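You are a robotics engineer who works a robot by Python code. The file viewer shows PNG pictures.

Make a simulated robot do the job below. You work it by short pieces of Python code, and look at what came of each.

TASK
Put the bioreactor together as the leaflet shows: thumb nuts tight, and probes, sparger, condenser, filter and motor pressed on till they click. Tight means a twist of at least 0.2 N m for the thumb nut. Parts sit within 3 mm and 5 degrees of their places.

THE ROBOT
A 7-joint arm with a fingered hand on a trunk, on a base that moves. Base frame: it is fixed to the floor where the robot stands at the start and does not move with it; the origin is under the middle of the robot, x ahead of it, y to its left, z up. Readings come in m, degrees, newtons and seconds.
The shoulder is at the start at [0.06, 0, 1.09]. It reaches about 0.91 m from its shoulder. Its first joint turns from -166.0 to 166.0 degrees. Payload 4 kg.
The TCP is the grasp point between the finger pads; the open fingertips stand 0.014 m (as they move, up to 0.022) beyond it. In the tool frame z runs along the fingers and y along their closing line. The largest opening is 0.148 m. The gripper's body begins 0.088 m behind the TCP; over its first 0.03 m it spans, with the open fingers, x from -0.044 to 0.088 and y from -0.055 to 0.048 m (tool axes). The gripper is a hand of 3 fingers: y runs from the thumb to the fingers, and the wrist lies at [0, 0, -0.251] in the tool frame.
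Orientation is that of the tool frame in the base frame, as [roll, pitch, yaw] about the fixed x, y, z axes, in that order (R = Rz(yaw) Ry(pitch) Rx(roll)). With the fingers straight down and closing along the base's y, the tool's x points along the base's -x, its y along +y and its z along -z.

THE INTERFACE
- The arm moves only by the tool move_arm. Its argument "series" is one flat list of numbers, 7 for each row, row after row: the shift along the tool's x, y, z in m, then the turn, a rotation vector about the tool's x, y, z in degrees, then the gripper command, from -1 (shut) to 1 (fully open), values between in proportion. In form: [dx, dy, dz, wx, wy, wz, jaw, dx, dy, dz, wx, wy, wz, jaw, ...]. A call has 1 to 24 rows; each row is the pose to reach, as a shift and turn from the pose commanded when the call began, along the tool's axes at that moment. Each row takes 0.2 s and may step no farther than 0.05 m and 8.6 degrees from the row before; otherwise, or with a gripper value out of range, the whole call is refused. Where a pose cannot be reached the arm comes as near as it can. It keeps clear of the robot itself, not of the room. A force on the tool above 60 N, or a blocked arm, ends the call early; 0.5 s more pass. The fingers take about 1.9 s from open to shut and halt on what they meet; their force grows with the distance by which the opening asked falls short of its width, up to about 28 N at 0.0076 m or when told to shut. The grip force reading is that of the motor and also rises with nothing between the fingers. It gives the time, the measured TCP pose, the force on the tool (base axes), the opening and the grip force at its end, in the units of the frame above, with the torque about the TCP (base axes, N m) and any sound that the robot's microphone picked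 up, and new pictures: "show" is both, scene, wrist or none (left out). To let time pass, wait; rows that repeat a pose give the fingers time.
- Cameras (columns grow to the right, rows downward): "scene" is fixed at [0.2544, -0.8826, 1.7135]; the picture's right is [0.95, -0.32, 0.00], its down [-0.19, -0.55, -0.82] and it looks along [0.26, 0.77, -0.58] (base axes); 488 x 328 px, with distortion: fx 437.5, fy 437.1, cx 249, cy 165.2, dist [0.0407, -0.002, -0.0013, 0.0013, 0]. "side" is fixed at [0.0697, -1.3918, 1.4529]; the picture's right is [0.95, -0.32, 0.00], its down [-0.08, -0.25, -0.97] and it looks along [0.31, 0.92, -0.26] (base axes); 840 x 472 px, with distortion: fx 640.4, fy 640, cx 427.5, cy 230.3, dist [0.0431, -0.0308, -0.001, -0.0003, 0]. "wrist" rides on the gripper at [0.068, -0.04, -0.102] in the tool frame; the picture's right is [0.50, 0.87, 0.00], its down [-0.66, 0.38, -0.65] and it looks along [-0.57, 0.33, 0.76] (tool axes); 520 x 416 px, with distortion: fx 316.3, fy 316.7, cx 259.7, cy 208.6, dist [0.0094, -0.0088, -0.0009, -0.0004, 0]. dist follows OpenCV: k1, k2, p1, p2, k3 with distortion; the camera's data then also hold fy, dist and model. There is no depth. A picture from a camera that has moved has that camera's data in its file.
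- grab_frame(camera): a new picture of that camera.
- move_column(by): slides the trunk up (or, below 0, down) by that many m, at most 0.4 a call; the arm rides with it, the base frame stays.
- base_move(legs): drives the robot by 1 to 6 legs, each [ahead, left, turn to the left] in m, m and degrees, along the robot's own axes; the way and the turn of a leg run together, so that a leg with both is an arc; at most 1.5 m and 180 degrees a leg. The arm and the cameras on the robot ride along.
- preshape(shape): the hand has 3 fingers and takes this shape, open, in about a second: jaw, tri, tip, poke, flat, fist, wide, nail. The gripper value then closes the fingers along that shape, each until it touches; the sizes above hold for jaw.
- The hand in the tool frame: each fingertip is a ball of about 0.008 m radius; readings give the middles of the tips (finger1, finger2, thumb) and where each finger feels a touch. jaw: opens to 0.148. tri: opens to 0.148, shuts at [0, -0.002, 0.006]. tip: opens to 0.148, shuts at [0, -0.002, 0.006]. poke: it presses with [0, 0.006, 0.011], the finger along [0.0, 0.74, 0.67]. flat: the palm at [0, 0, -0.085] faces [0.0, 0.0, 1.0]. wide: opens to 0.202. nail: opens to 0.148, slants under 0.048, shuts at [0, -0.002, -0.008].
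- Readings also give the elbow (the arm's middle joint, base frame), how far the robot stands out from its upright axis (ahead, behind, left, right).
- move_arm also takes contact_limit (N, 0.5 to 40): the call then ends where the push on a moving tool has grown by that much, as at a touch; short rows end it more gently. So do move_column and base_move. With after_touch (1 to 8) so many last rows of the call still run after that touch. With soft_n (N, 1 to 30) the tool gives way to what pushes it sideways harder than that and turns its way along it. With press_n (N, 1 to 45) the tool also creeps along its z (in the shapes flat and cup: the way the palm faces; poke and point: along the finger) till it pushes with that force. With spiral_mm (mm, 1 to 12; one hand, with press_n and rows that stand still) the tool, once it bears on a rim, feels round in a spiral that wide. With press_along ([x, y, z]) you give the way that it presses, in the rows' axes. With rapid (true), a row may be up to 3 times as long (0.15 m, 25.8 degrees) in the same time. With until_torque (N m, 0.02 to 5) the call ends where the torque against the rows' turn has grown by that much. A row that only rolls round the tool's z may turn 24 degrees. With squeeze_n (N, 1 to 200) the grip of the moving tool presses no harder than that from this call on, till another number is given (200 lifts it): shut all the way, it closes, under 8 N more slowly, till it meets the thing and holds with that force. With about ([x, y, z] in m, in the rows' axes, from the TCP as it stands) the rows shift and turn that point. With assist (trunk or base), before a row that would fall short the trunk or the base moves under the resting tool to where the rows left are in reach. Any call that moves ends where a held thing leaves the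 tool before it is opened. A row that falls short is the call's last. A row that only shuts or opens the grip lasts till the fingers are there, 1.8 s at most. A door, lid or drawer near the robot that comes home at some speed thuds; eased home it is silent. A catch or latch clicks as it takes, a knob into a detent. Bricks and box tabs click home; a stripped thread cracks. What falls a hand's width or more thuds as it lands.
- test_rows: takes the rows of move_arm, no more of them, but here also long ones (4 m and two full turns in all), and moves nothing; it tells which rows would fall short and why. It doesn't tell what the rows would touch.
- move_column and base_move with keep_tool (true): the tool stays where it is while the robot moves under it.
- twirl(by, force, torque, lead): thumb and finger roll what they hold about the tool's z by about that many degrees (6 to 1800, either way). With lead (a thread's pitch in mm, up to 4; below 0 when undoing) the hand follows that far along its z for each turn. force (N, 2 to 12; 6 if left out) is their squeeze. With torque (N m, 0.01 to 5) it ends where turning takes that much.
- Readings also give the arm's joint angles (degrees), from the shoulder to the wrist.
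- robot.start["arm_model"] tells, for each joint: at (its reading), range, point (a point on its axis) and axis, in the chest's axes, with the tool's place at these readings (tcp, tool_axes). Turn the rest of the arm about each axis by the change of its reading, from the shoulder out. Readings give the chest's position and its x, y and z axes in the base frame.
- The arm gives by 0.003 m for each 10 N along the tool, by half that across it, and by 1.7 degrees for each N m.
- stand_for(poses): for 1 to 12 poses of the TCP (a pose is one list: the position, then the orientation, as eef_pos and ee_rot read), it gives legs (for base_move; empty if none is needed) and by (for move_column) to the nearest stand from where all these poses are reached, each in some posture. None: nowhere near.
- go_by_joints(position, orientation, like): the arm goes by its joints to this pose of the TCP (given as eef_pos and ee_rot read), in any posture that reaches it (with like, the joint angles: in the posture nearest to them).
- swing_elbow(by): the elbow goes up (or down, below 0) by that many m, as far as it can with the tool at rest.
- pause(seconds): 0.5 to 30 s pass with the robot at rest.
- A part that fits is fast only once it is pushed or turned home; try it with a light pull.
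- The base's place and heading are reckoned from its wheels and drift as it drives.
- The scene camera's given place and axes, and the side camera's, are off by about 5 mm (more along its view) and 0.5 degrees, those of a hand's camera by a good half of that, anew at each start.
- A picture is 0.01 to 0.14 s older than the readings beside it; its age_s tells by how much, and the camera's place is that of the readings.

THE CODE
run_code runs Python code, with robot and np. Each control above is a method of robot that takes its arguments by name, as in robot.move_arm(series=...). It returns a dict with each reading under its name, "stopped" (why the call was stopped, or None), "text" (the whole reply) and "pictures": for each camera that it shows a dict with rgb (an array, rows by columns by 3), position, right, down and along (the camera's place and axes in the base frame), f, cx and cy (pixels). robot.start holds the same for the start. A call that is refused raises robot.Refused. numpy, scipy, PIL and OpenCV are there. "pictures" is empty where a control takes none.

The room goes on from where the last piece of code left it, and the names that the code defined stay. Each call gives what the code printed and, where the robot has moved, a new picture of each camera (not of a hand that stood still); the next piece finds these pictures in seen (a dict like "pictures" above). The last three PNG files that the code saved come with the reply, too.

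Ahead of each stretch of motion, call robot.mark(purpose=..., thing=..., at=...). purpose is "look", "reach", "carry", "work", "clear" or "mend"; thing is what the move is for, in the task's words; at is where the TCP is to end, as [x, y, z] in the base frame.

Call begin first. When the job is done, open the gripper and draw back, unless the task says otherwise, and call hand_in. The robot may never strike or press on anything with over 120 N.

Request:
begin()

```text
The code runs in /workdir/runs/start0.
time_s: 0.0
eef_pos: [0.3238, 0.0267, 1.1926]
ee_rot: [-179.9, 0.0, 180.0]
wrist_force: [0.2, 0.5, 0.1]
moment: [-0.01, 0.04, 0.03]
opening: 0.1478
grip_force: 0.0
shape: jaw
fingertips: [[0.0715, 0.0413, 0.0059], [-0.0711, 0.04, 0.0059], [0.0008, -0.0816, 0.0055]]
joint angles: [22.9, -18.0, 20.9, 109.3, 6.3, 87.7, -93.3]
elbow: [-0.001, 0.0403, 1.4213]
trunk travel left (down, up): [-0.525, 0.065]
robot x, y, heading: [0.003, 0.0023, 0.2]
stands out: [0.406, 0.285, 0.328, 0.261]
chest position: [-0.0, 0.0003, 1.09]
chest axes: [[1.0, 0.0, 0.0], [0.0, 1.0, -0.0001], [0.0, 0.0001, 1.0]]
at 0 s; pictures: scene, wrist, side
```

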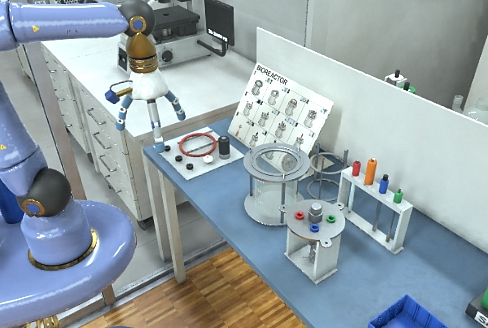

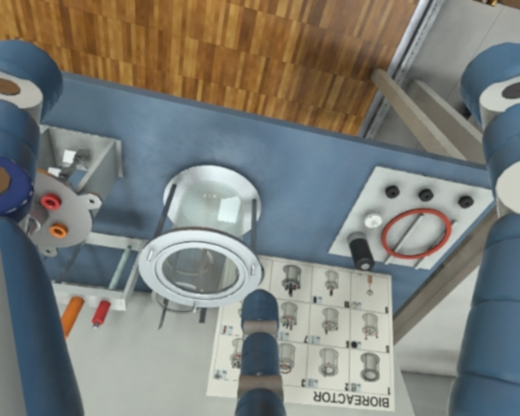

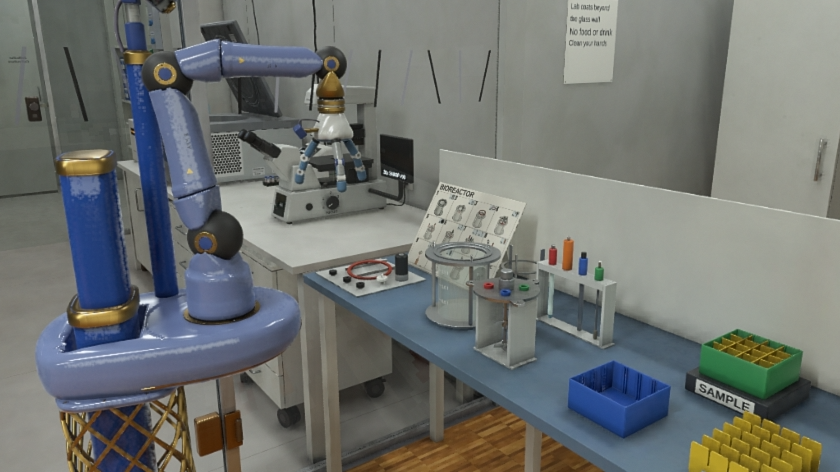

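```python
from PIL import Image
import cv2, json
print({k:(v if k!='pictures' else list(v.keys())) for k,v in robot.start.items()})
P=robot.start['pictures']
for k,v in P.items():
    print(k,{a:b for a,b in v.items() if a!='rgb'})
def crop(img,box,s,name):
    im=Image.fromarray(img).crop(box); im=im.resize((im.width*s,im.height*s),Image.BICUBIC); im.save(name)
crop(P['scene']['rgb'],(140,50,430,300),4,'a.png')
crop(P['side']['rgb'],(300,160,640,390),4,'b.png')
crop(np.ascontiguousarray(P['wrist']['rgb'][::-1,::-1]),(100,0,340,180),5,'c.png')
```

```text
{'stopped': None, 'text': 'time_s: 0.0\neef_pos: [0.3238, 0.0267, 1.1926]\nee_rot: [-179.9, 0.0, 180.0]\nwrist_force: [0.2, 0.5, 0.1]\nmoment: [-0.01, 0.04, 0.03]\nopening: 0.1478\ngrip_force: 0.0\nshape: jaw\nfingertips: [[0.0715, 0.0413, 0.0059], [-0.0711, 0.04, 0.0059], [0.0008, -0.0816, 0.0055]]\njoint angles: [22.9, -18.0, 20.9, 109.3, 6.3, 87.7, -93.3]\nelbow: [-0.001, 0.0403, 1.4213]\ntrunk travel left (down, up): [-0.525, 0.065]\nrobot x, y, heading: [0.003, 0.0023, 0.2]\nstands out: [0.406, 0.285, 0.328, 0.261]\nchest position: [-0.0, 0.0003, 1.09]\nchest axes: [[1.0, 0.0, 0.0], [0.0, 1.0, -0.0001], [0.0, 0.0001, 1.0]]', 'time_s': 0.0, 'eef_pos': [0.3238, 0.0267, 1.1926], 'ee_rot': [-179.9, 0.0, 180.0], 'wrist_force': [0.2, 0.5, 0.1], 'moment': [-0.01, 0.04, 0.03], 'opening': 0.1478, 'grip_force': 0.0, 'shape': 'jaw', 'fingertips': [[0.0715, 0.0413, 0.0059], [-0.0711, 0.04, 0.0059], [0.0008, -0.0816, 0.0055]], 'joint angles': [22.9, -18.0, 20.9, 109.3, 6.3, 87.7, -93.3], 'elbow': [-0.001, 0.0403, 1.4213], 'trunk travel left (down, up)': [-0.525, 0.065], 'robot x, y, heading': [0.003, 0.0023, 0.2], 'stands out': [0.406, 0.285, 0.328, 0.261], 'chest position': [-0.0, 0.0003, 1.09], 'chest axes': [[1.0, 0.0, 0.0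], [0.0, 1.0, -0.0001], [0.0, 0.0001, 1.0]], 'pictures': ['scene', 'wrist', 'side'], 'arm_model': {'at': [22.92, -18.02, 20.86, 109.3, 6.32, 87.66, -93.28], 'range': [[-164.0, 164.0], [-84.0, 118.0], [-147.0, 147.0], [2.0, 147.0], [-164.0, 164.0], [-115.0, 115.0], [-172.0, 172.0]], 'point': [[0.06, -0.0001, -0.1617], [0.06, -0.0001, 0.0002], [0.0312, 0.0121, 0.0962], [-0.001, 0.0398, 0.3308], [0.104, 0.0378, 0.3628], [0.3234, 0.0253, 0.3537], [0.3233, 0.0253, 0.2837]], 'axis': [[0.0, 0.0001, -1.0], [0.3894, 0.9211, 0.0001], [-0.285, 0.1204, 0.9509], [0.052, 0.9926, -0.1101], [0.9975, -0.0569, -0.0415], [0.0569, 0.9984, -0.0001], [-0.0008, -0.0001, -1.0]], 'slides': [False, False, False, False, False, False, False], 'tcp': [0.3232, 0.0253, 0.103], 'tool_axes': [[-1.0, -0.0002, 0.0008], [-0.0002, 1.0, -0.0001], [-0.0008, -0.0001, -1.0]]}}
scene {'position': array([ 0.2544, -0.8826,  1.7135]), 'right': array([ 0.9463, -0.3232,  0.    ]), 'down': array([-0.1871, -0.5478, -0.8154]), 'along': array([ 0.2636,  0.7716, -0.5789]), 'f': 437.5, 'cx': 249.0, 'cy': 165.2, 'fy': 437.1, 'dist': array([ 0.0407, -0.002 , -0.0013,  0.0013,  0.    ]), 'model': 'radial', 'age_s': 0.08}
wrist {'position': array([ 0.2546, -0.0134,  1.2932]), 'right': array([-0.5003,  0.8658,  0.0018]), 'down': array([0.6569, 0.3783, 0.6523]), 'along': array([ 0.564 ,  0.3275, -0.758 ]), 'f': 316.3, 'cx': 259.7, 'cy': 208.6, 'fy': 316.7, 'dist': array([ 0.0094, -0.0088, -0.0009, -0.0004,  0.    ]), 'model': 'radial', 'age_s': 0.024}
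side {'position': array([ 0.0697, -1.3918,  1.4529]), 'right': array([ 0.9477, -0.3191,  0.    ]), 'down': array([-0.0829, -0.2463, -0.9656]), 'along': array([ 0.3081,  0.9152, -0.2599]), 'f': 640.4, 'cx': 427.5, 'cy': 230.3, 'fy': 640.0, 'dist': array([ 0.0431, -0.0308, -0.001 , -0.0003,  0.    ]), 'model': 'radial', 'age_s': 0.07}
at 0 s; pictures: a.png, b.png, c.png
```

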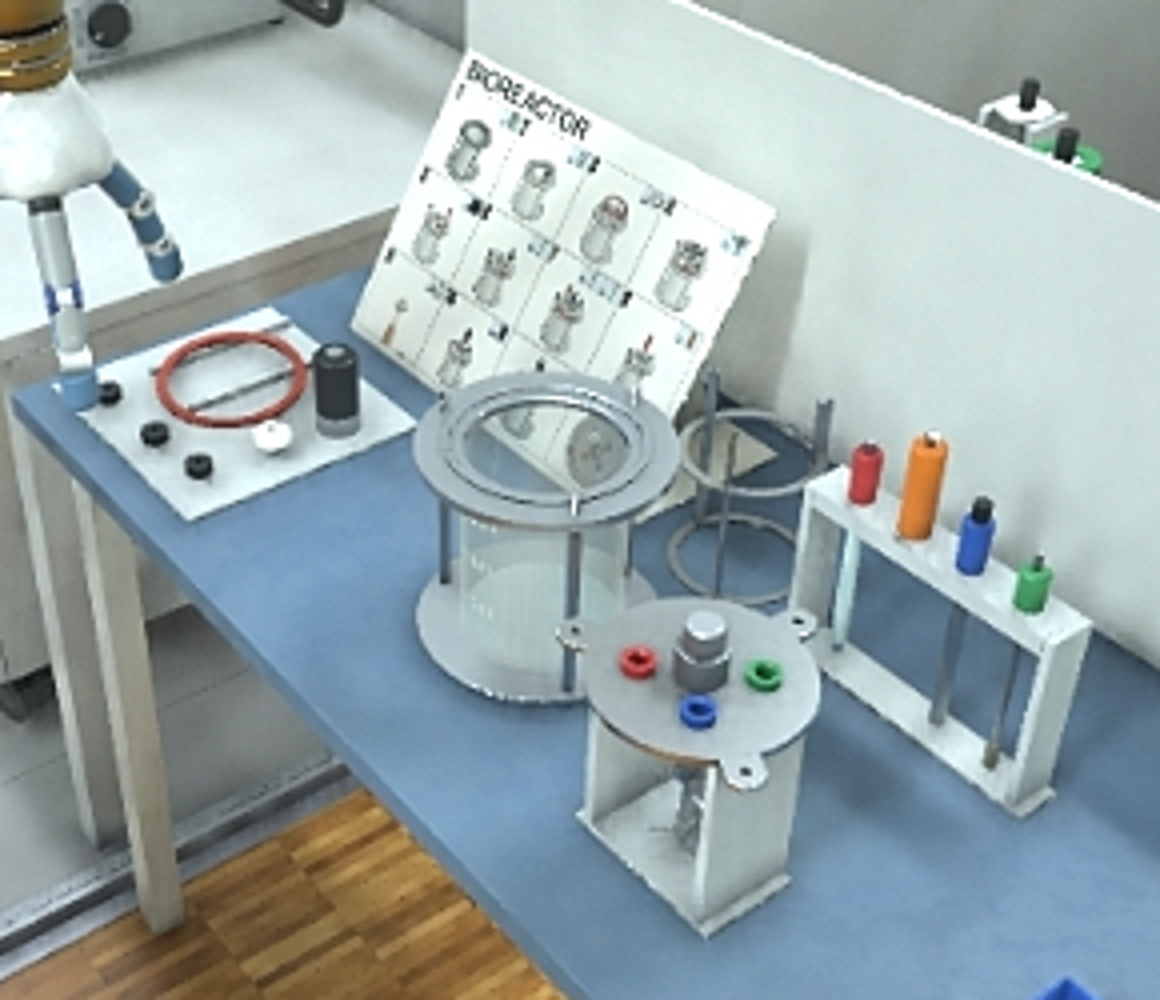

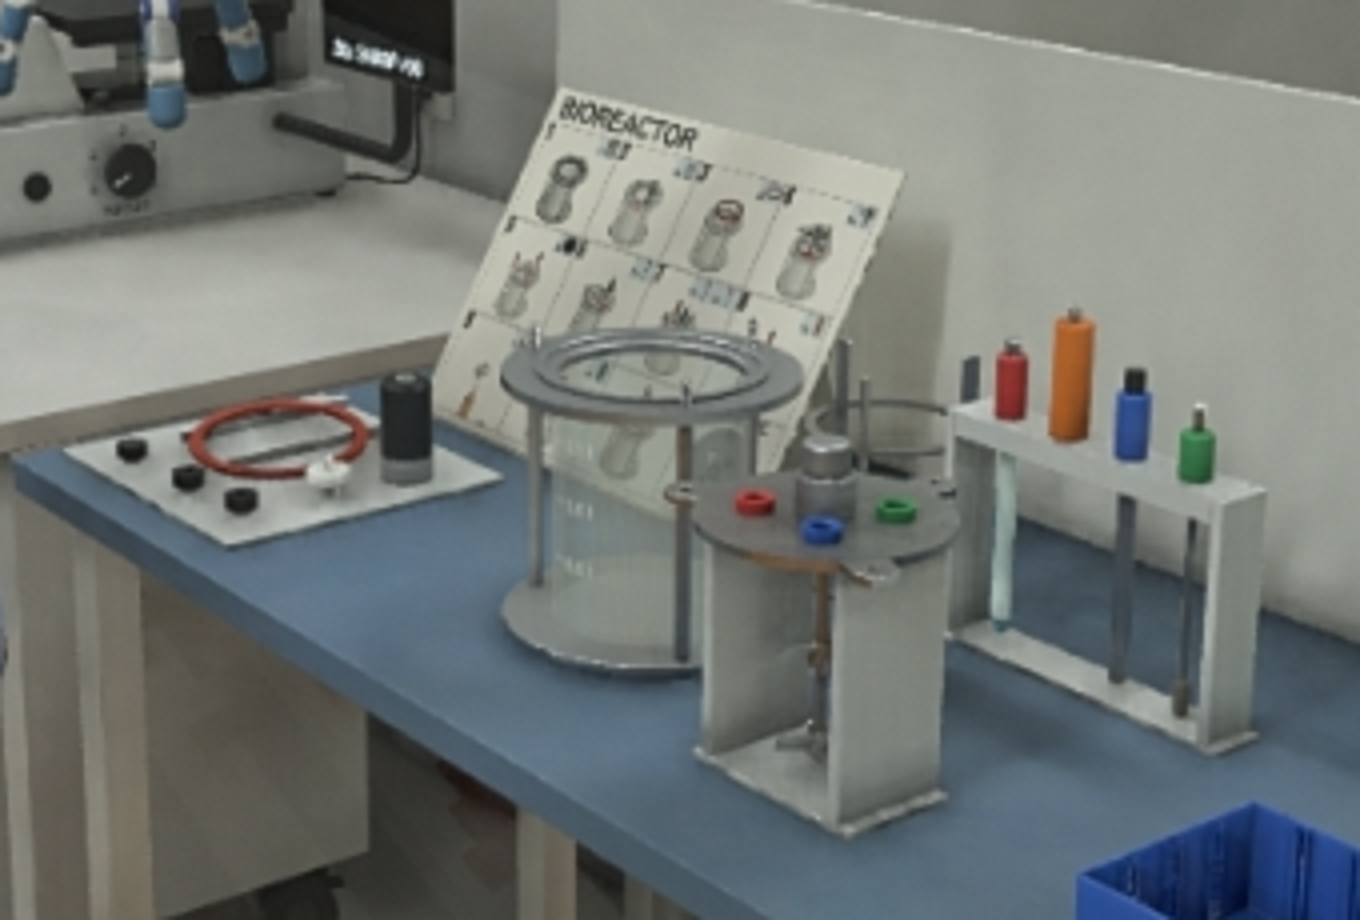

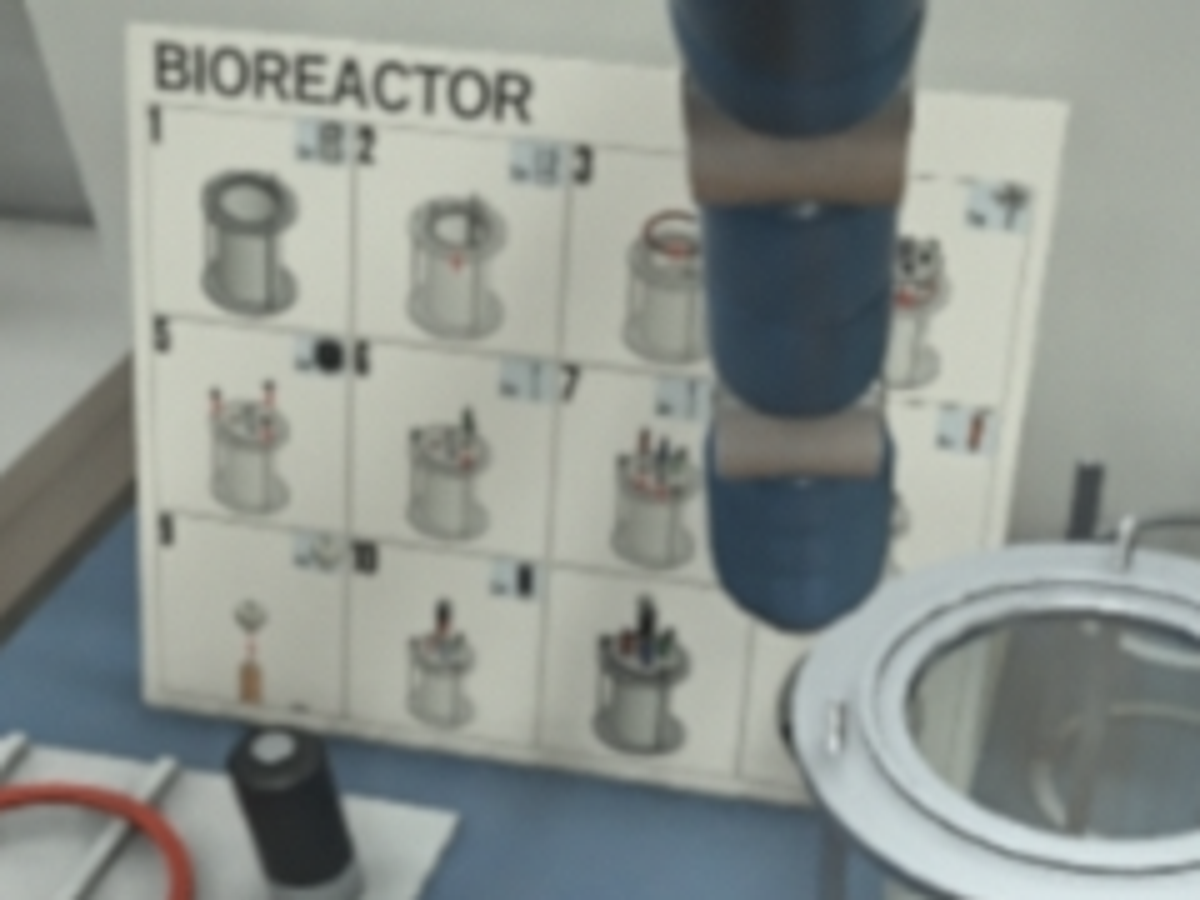

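```python
from scipy.spatial.transform import Rotation as Rot
from scipy.optimize import least_squares
from PIL import ImageDraw
np.set_printoptions(precision=4,suppress=True,linewidth=160)
def K_(c): return np.array([[c['f'],0,c['cx']],[0,c.get('fy',c['f']),c['cy']],[0,0,1.]])
def Rc(c):
    M=np.array([c['right'],c['down'],c['along']],float); U,_,V=np.linalg.svd(M); return U@V
def ray(c,uv):
    p=cv2.undistortPoints(np.array([[uv]],float),K_(c),np.array(c['dist'],float))[0,0]
    d=Rc(c).T@np.array([p[0],p[1],1]); return d/np.linalg.norm(d)
def proj(c,X):
    X=np.atleast_2d(np.array(X,float)); Y=(X-np.array(c['position']))@Rc(c).T
    return cv2.projectPoints(Y,np.zeros(3),np.zeros(3),K_(c),np.array(c['dist'],float))[0][:,0]
def onz(c,uv,z):
    d=ray(c,uv); o=np.array(c['position']); return o+d*(z-o[2])/d[2]
def tri(obs):
    A=np.zeros((3,3));b=np.zeros(3)
    for c,uv in obs:
        d=ray(c,uv);M=np.eye(3)-np.outer(d,d);w=1
        A+=M;b+=M@np.array(c['position'])
    X=np.linalg.solve(A,b)
    return X,[ (proj(c,X)[0]-uv).round(1).tolist() for c,uv in obs]
def avg(cam,n=8):
    fs=[robot.grab_frame(camera=cam)['pictures'][cam] for i in range(n)]
    c=dict(fs[-1]); c['rgb']=np.mean([f['rgb'].astype(float) for f in fs],0).round().astype(np.uint8); return c
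def zoom(c,box,s,name,pts=None,grid=10,gam=1.0,lines=None):
    img=c['rgb'] if isinstance(c,dict) else c
    if gam!=1: img=(255*(img/255.)**gam).astype(np.uint8)
    im=Image.fromarray(img).crop(box); im=im.resize((im.width*s,im.height*s),Image.BICUBIC); d=ImageDraw.Draw(im)
    f=lambda u,v:((u-box[0]+.5)*s-.5,(v-box[1]+.5)*s-.5)
    if grid:
        for u in range((box[0]//grid+1)*grid,box[2],grid):
            x,_=f(u,0); d.line([x,0,x,8],fill=(255,255,0)); d.text((x+2,8),str(u),fill=(255,255,0))
        for v in range((box[1]//grid+1)*grid,box[3],grid):
            _,y=f(0,v); d.line([0,y,8,y],fill=(255,255,0)); d.text((10,y-5),str(v),fill=(255,255,0))
    if pts is not None:
        for u,v in pts:
            x,y=f(u,v); d.ellipse([x-1.5,y-1.5,x+1.5,y+1.5],fill=(255,0,255))
    if name: im.save(name)
    return im
r=robot.grab_frame(camera='scene'); print(r.keys(), r['text'])
S0=avg('scene',12); D0=avg('side',12); W0=avg('wrist',12)
zoom(S0,(140,110,320,240),7,'a.png');zoom(S0,(270,130,420,295),7,'b.png');zoom(W0,(0,110,280,340),5,'c.png')
```

```text
dict_keys(['stopped', 'text', 'taken', 'pictures']) taken
at 0 s; pictures: a.png, b.png, c.png
```

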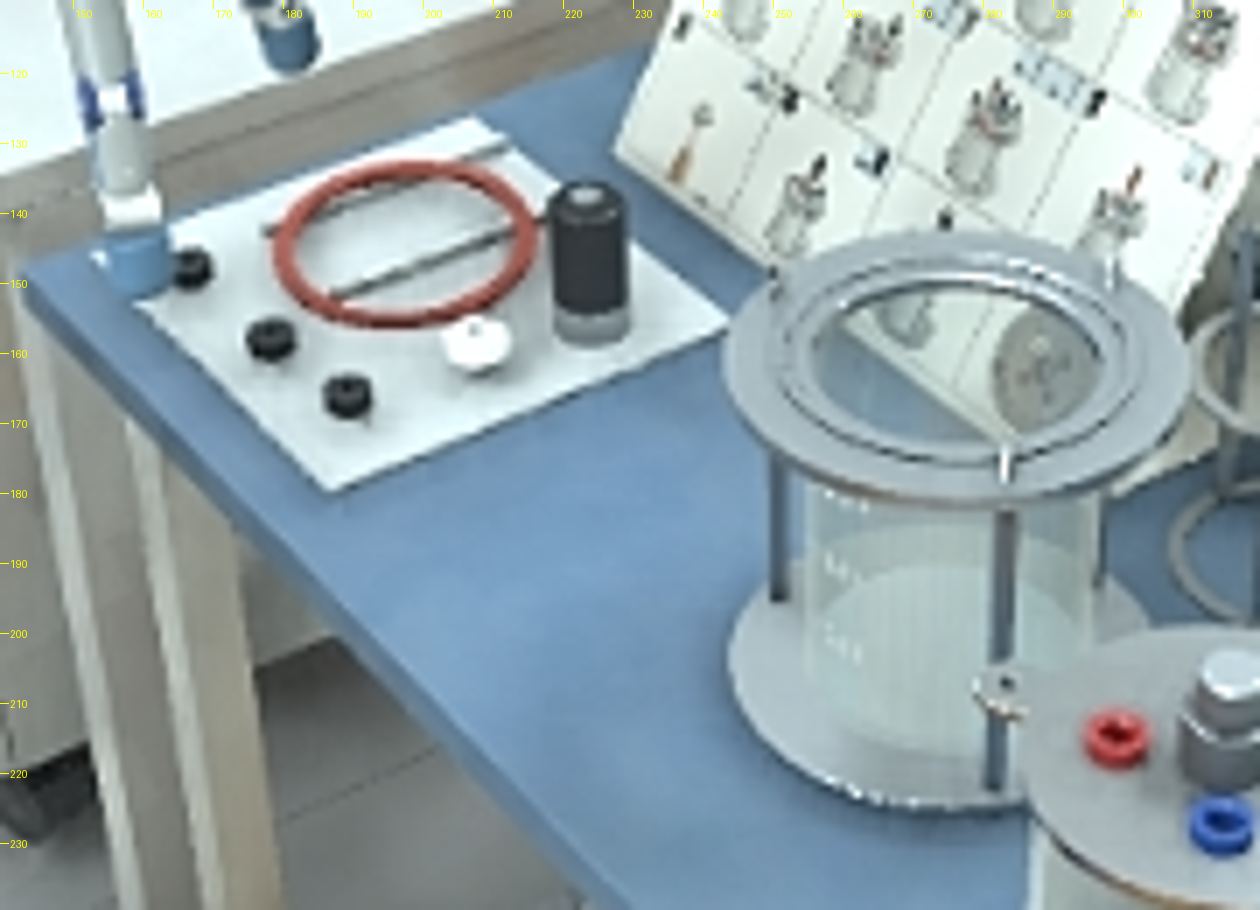

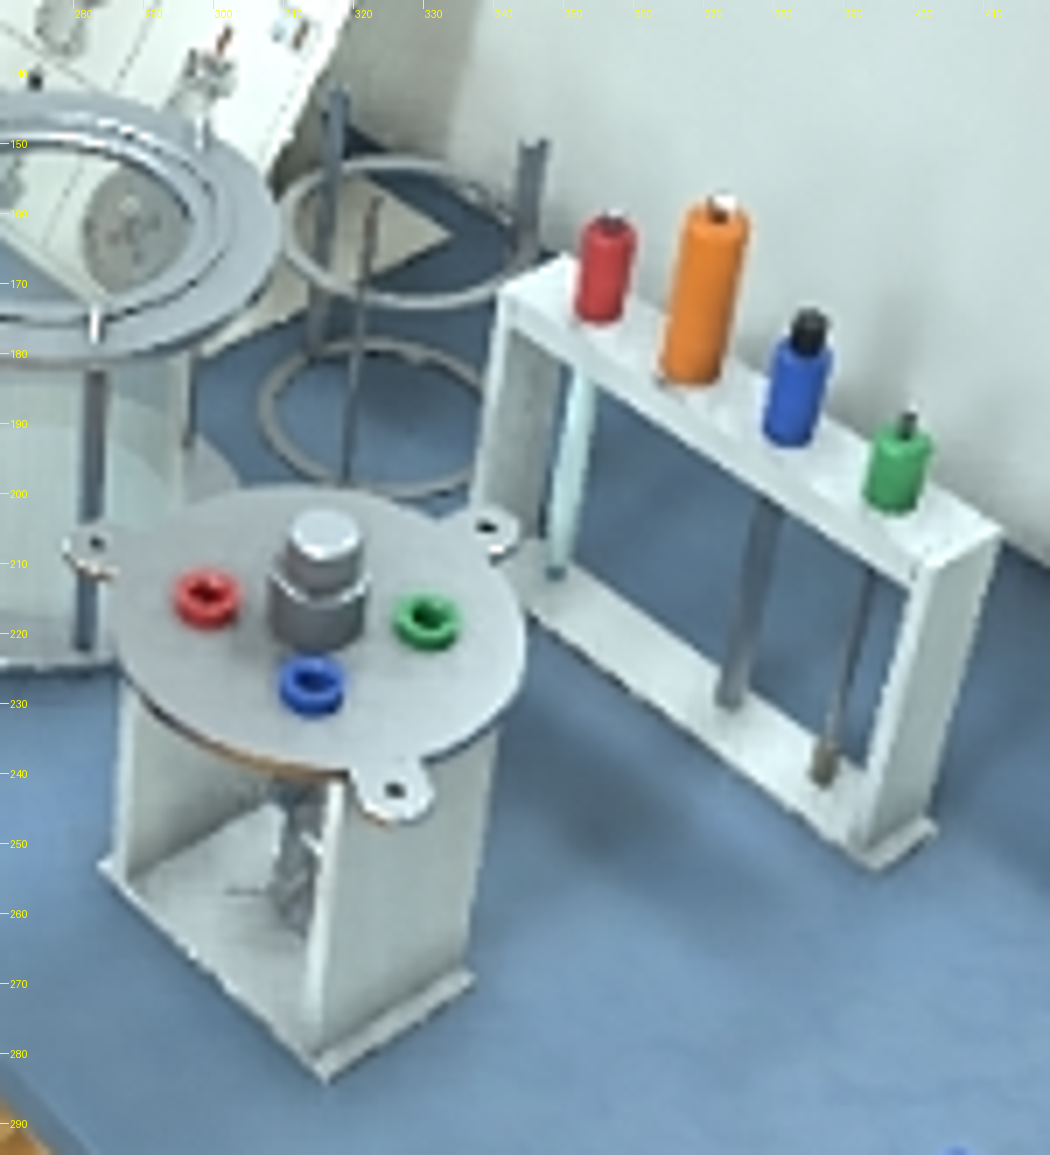

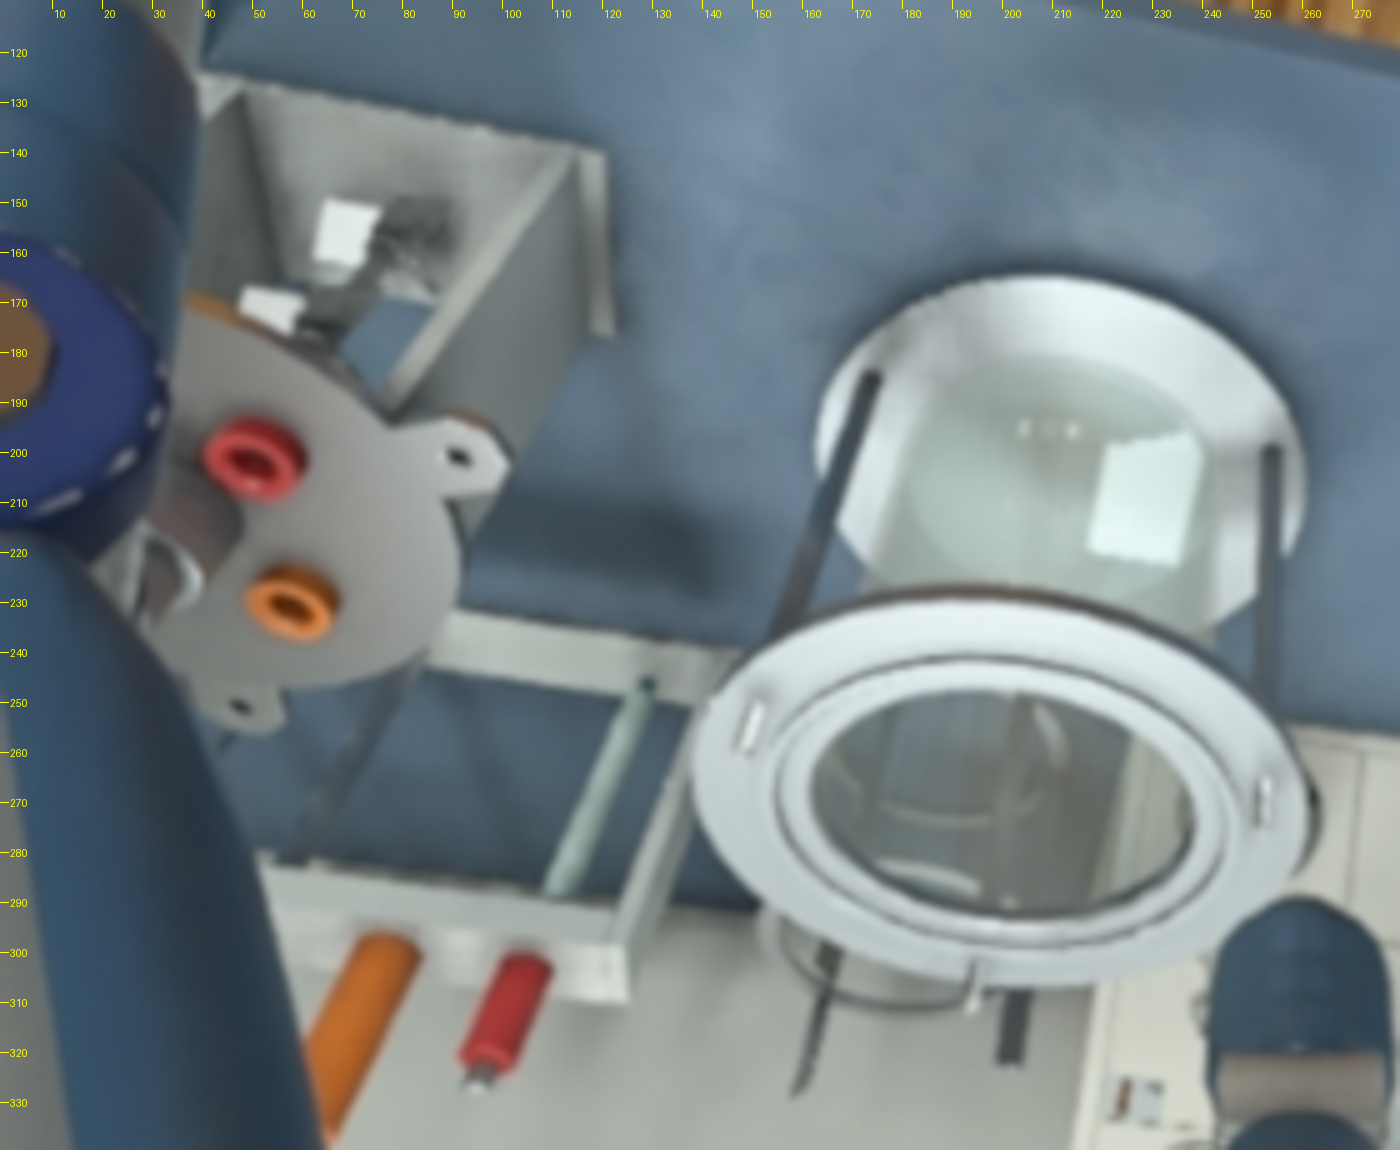

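```python
zoom(D0,(300,230,510,340),7,'a.png');zoom(D0,(460,220,630,375),7,'b.png');zoom(W0,(320,150,520,300),7,'c.png')
```

```text
at 0 s; pictures: a.png, b.png, c.png
```

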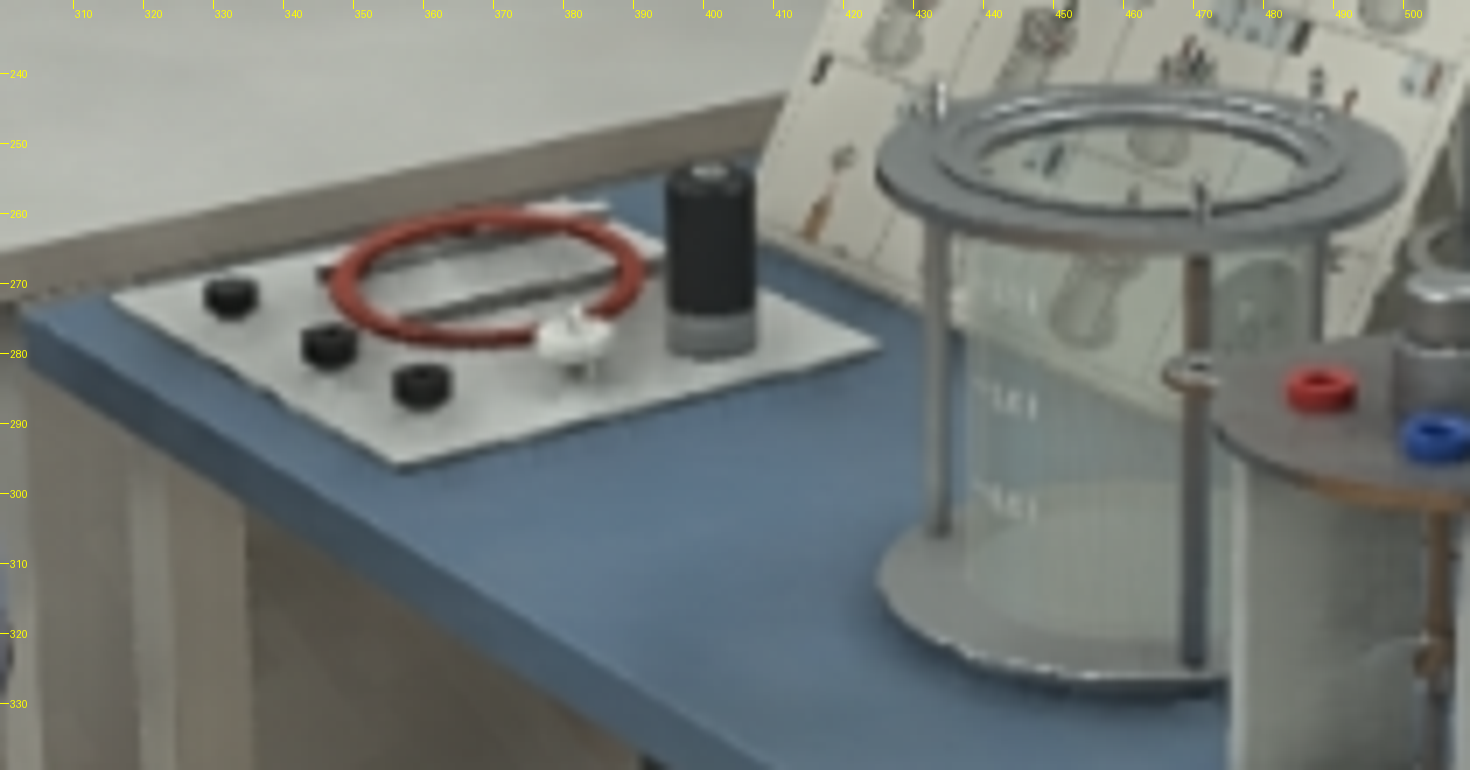

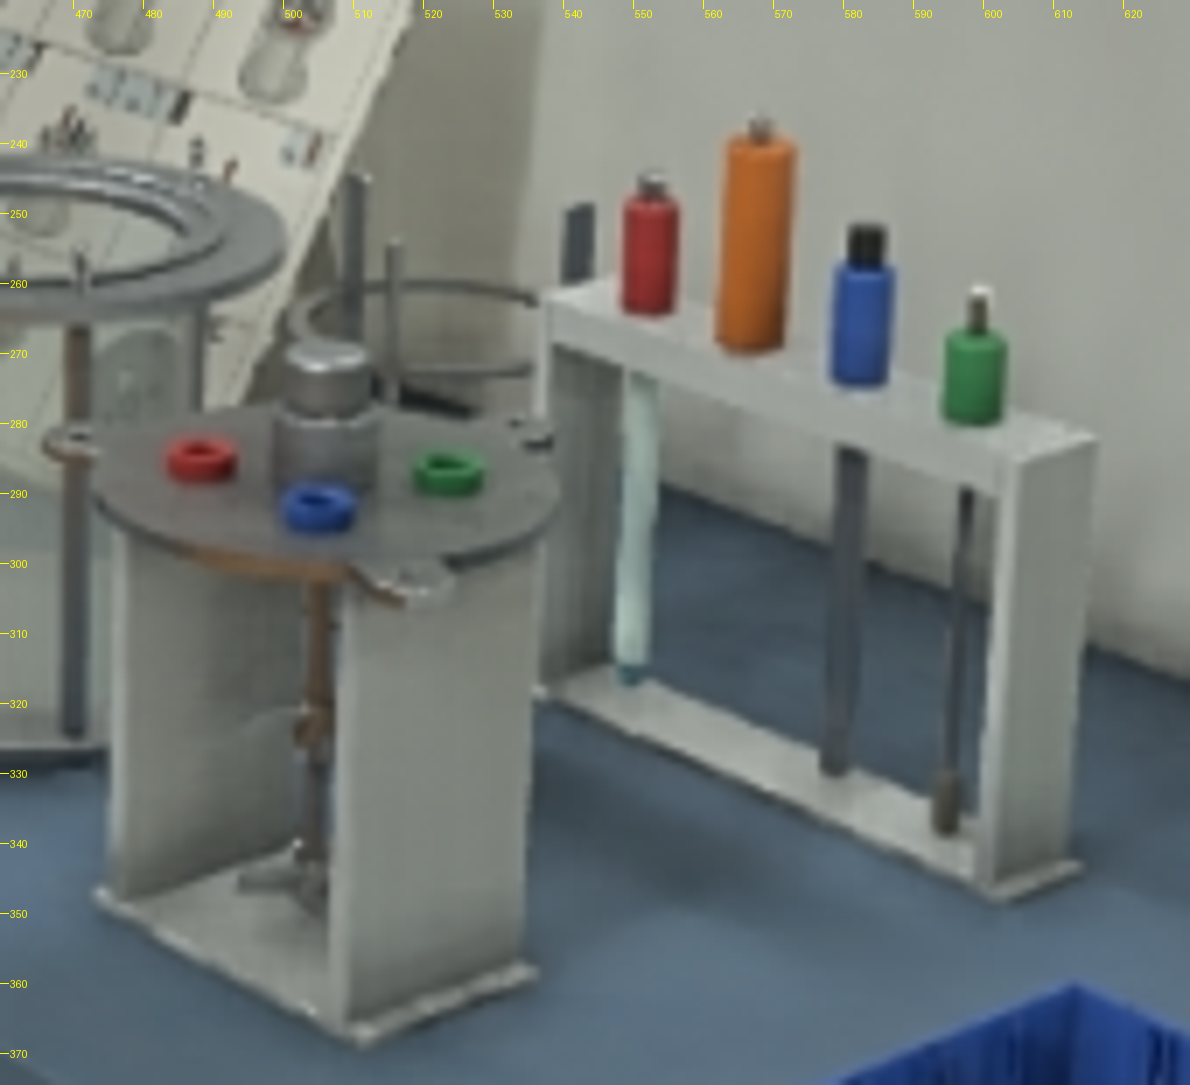

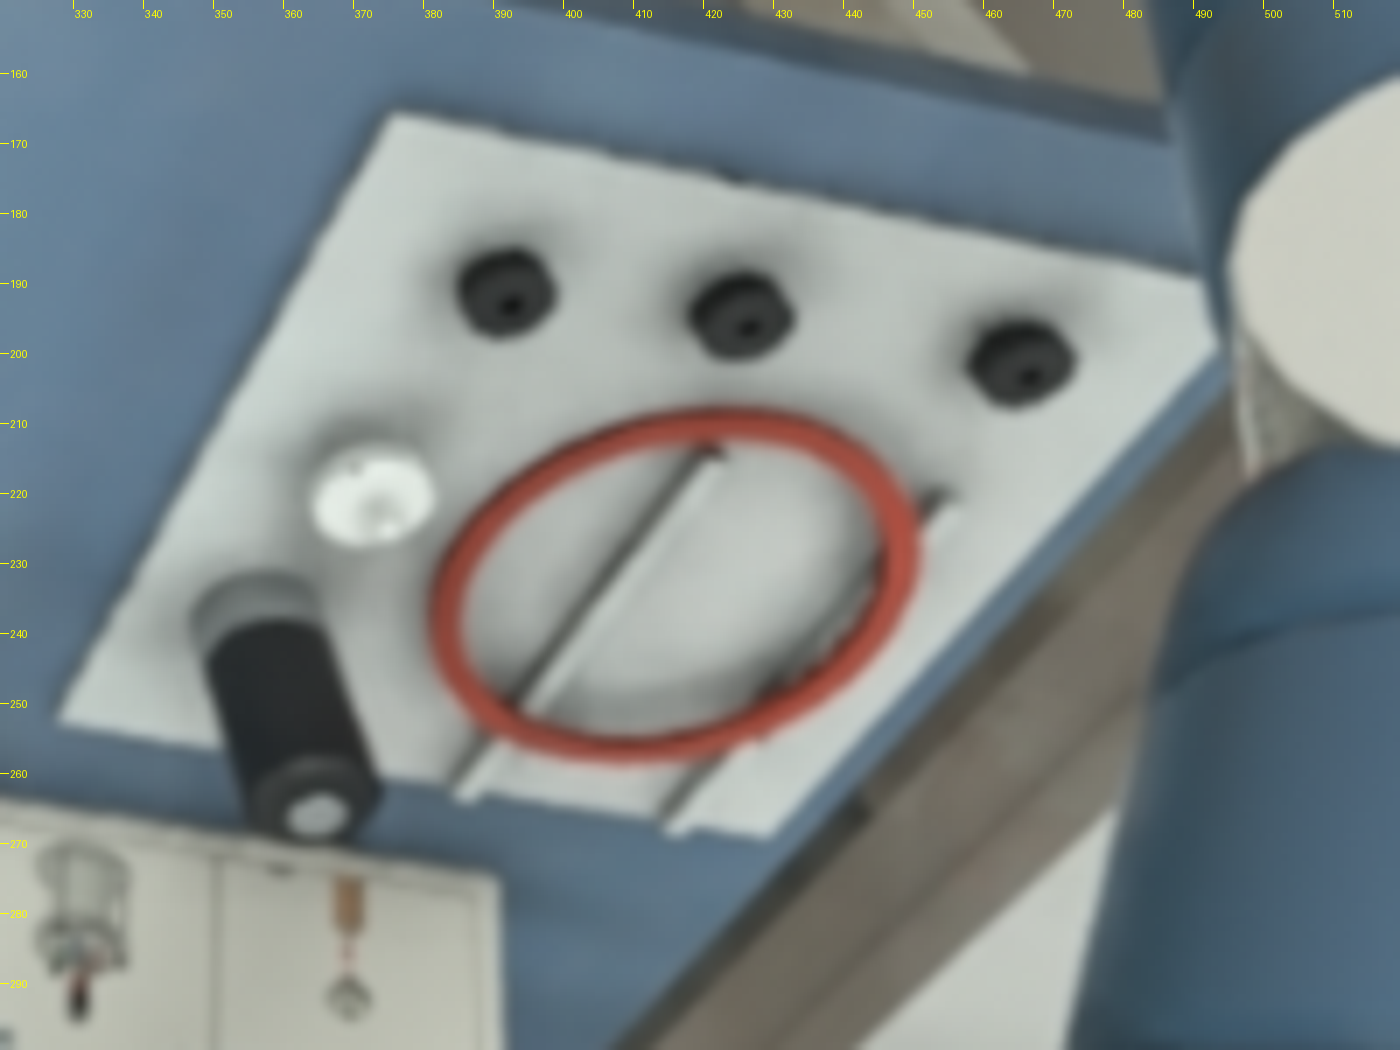

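```python
def uz(box,s): return lambda x,y:np.array([box[0]+(x+.5)/s-.5,box[1]+(y+.5)/s-.5])
sa=uz((140,110),7); sb=uz((270,130),7); wa=uz((0,110),5); da=uz((300,230),7); db=uz((460,220),7); wb=uz((320,150),7)
OBS={
'tray_near':[(S0,sa(332,491)),(D0,da(402,466)),(W0,wb(392,114))],
'tray_right':[(S0,sa(733,321)),(D0,da(884,345)),(W0,wb(57,720))],
'tray_far':[(S0,sa(472,116)),(W0,wb(772,838))],
'nut1':[(S0,sa(348,388)),(D0,da(423,374)),(W0,wb(511,304))],
'nut2':[(S0,sa(271,331)),(D0,da(330,335)),(W0,wb(749,326))],
'nut3':[(S0,sa(187,261)),(D0,da(231,288)),(W0,wb(1030,376))],
'motor_top':[(S0,sa(587,196)),(D0,da(710,172)),(W0,wb(317,815))],
'filter_top':[(S0,sa(476,322)),(D0,da(574,310)),(W0,wb(386,526))],
'studA_top':[(S0,sa(1006,450)),(D0,da(1201,184)),(W0,wa(745,750))],
'studB_top':[(S0,sa(775,268)),(D0,da(939,85)),(W0,wa(1265,822))],
'studC_top':[(S0,sa(1111,258)),(W0,wa(972,1005))],
'port_red':[(S0,sb(207,592)),(D0,db(201,450)),(W0,wa(252,464))],
'port_blue':[(S0,sb(312,679)),(D0,db(319,496))],
'port_green':[(S0,sb(427,615)),(D0,db(449,465))],
'ear1':[(S0,sb(96,542)),(D0,db(78,437)),(W0,wa(459,457))],
'ear2':[(S0,sb(487,527)),(D0,db(533,428)),(W0,wa(240,707))],
'ear3':[(S0,sb(394,790)),(D0,db(407,577))],
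'hub_top':[(S0,sb(325,532)),(D0,db(327,353))],
'red_top':[(S0,sb(612,216)),(D0,db(652,176)),(W0,wa(478,1085))],
'red_bot':[(S0,sb(555,578)),(D0,db(631,685)),(W0,wa(648,682))],
'orange_top':[(S0,sb(722,200)),(D0,db(761,119))],
'blue_top':[(S0,sb(810,317)),(D0,db(868,228))],
'green_top':[(S0,sb(910,413)),(D0,db(980,289))],
'baf1':[(S0,sb(338,93)),(D0,db(356,176)),(W0,wa(1010,1065))],
'baf2':[(S0,sb(535,142)),(D0,db(581,205)),(W0,wa(797,1093))],
'baf3':[(S0,sb(374,202)),(D0,db(395,243))],
'stand_c1':[(S0,sb(98,868)),(D0,db(94,895)),(W0,wa(605,152))],
'stand_c2':[(S0,sb(325,1078)),(D0,db(364,1040))],
'stand_c3':[(S0,sb(474,978)),(D0,db(538,970))],
}
for k,o in OBS.items():
    X,e=tri(o); print(k,X,e)
zoom(S0,(220,55,340,180),8,'a.png');zoom(D0,(400,175,535,290),8,'b.png');zoom(W0,(200,245,410,416),6,'c.png')
```

```text
tray_near [0.4394 0.353  0.7747] [[-1.5, 0.8], [0.4, 0.2], [-1.1, 2.5]]
tray_right [0.6791 0.426  0.7786] [[-0.8, 0.8], [0.9, -0.3], [0.3, 1.0]]
tray_far [0.6095 0.7152 0.7625] [[-0.1, 0.3], [0.1, 0.5]]
nut1 [0.4637 0.4168 0.7909] [[-1.3, 0.5], [0.5, 0.2], [-0.7, 1.9]]
nut2 [0.4364 0.4842 0.7894] [[-1.4, 0.5], [0.4, 0.3], [-1.0, 2.1]]
nut3 [0.4081 0.575  0.7854] [[-1.1, 0.2], [0.2, 0.3], [-1.1, 1.5]]
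motor_top [0.6068 0.4528 0.859 ] [[-1.0, 0.4], [1.1, -0.1], [0.2, 0.5]]
filter_top [0.5372 0.4331 0.8067] [[-1.3, 0.4], [0.9, 0.3], [-0.3, 1.3]]
studA_top [0.666  0.0285 0.9747] [[-0.7, 0.6], [1.0, -0.7], [0.5, -0.0]]
studB_top [0.6217 0.1872 0.9724] [[-0.7, 1.0], [0.9, -0.6], [0.6, 0.8]]
studC_top [0.7655 0.1437 0.9762] [[-0.1, 0.5], [0.1, 0.8]]
port_red [ 0.6463 -0.1233  0.954 ] [[-1.5, 1.4], [1.1, -0.6], [0.3, 2.1]]
port_blue [ 0.6671 -0.1705  0.9511] [[-1.2, 0.1], [1.3, -0.1]]
port_green [ 0.7234 -0.1507  0.9483] [[-1.2, 0.1], [1.4, -0.2]]
ear1 [ 0.6228 -0.0755  0.9455] [[-1.3, 1.4], [1.1, -0.8], [0.5, 1.6]]
ear2 [ 0.7693 -0.1163  0.9455] [[-0.5, 1.5], [0.1, -0.6], [0.3, 1.7]]
ear3 [ 0.6741 -0.2211  0.9416] [[-1.5, 0.1], [1.7, -0.2]]
hub_top [ 0.6861 -0.1346  0.9858] [[-1.3, 0.1], [1.4, -0.2]]
red_top [ 0.8797 -0.0015  0.992 ] [[-1.3, 0.8], [1.4, -0.6], [0.2, 0.5]]
red_bot [ 0.8827 -0.0006  0.791 ] [[-1.5, 1.1], [1.4, -0.5], [0.1, 1.1]]
orange_top [ 0.9021 -0.0383  1.0208] [[-1.6, 0.2], [1.7, -0.4]]
blue_top [ 0.9182 -0.0852  0.992 ] [[-1.4, 0.2], [1.6, -0.4]]
green_top [ 0.9247 -0.1444  0.9868] [[-1.3, 0.2], [1.4, -0.4]]
baf1 [0.8565 0.1929 0.9402] [[-1.1, 0.6], [1.3, -0.6], [0.3, 0.2]]
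baf2 [0.9198 0.1212 0.9428] [[-1.1, 0.9], [1.3, -0.8], [0.3, 0.4]]
baf3 [0.836  0.1149 0.9354] [[-1.3, 0.1], [1.4, -0.2]]
stand_c1 [ 0.625  -0.0888  0.7816] [[-1.6, 1.2], [0.6, 0.0], [-0.4, 2.5]]
stand_c2 [ 0.6696 -0.2102  0.7794] [[-1.0, 0.0], [1.2, -0.1]]
stand_c3 [ 0.7457 -0.1851  0.7803] [[-1.2, 0.1], [1.4, -0.2]]
at 0 s; pictures: a.png, b.png, c.png
```

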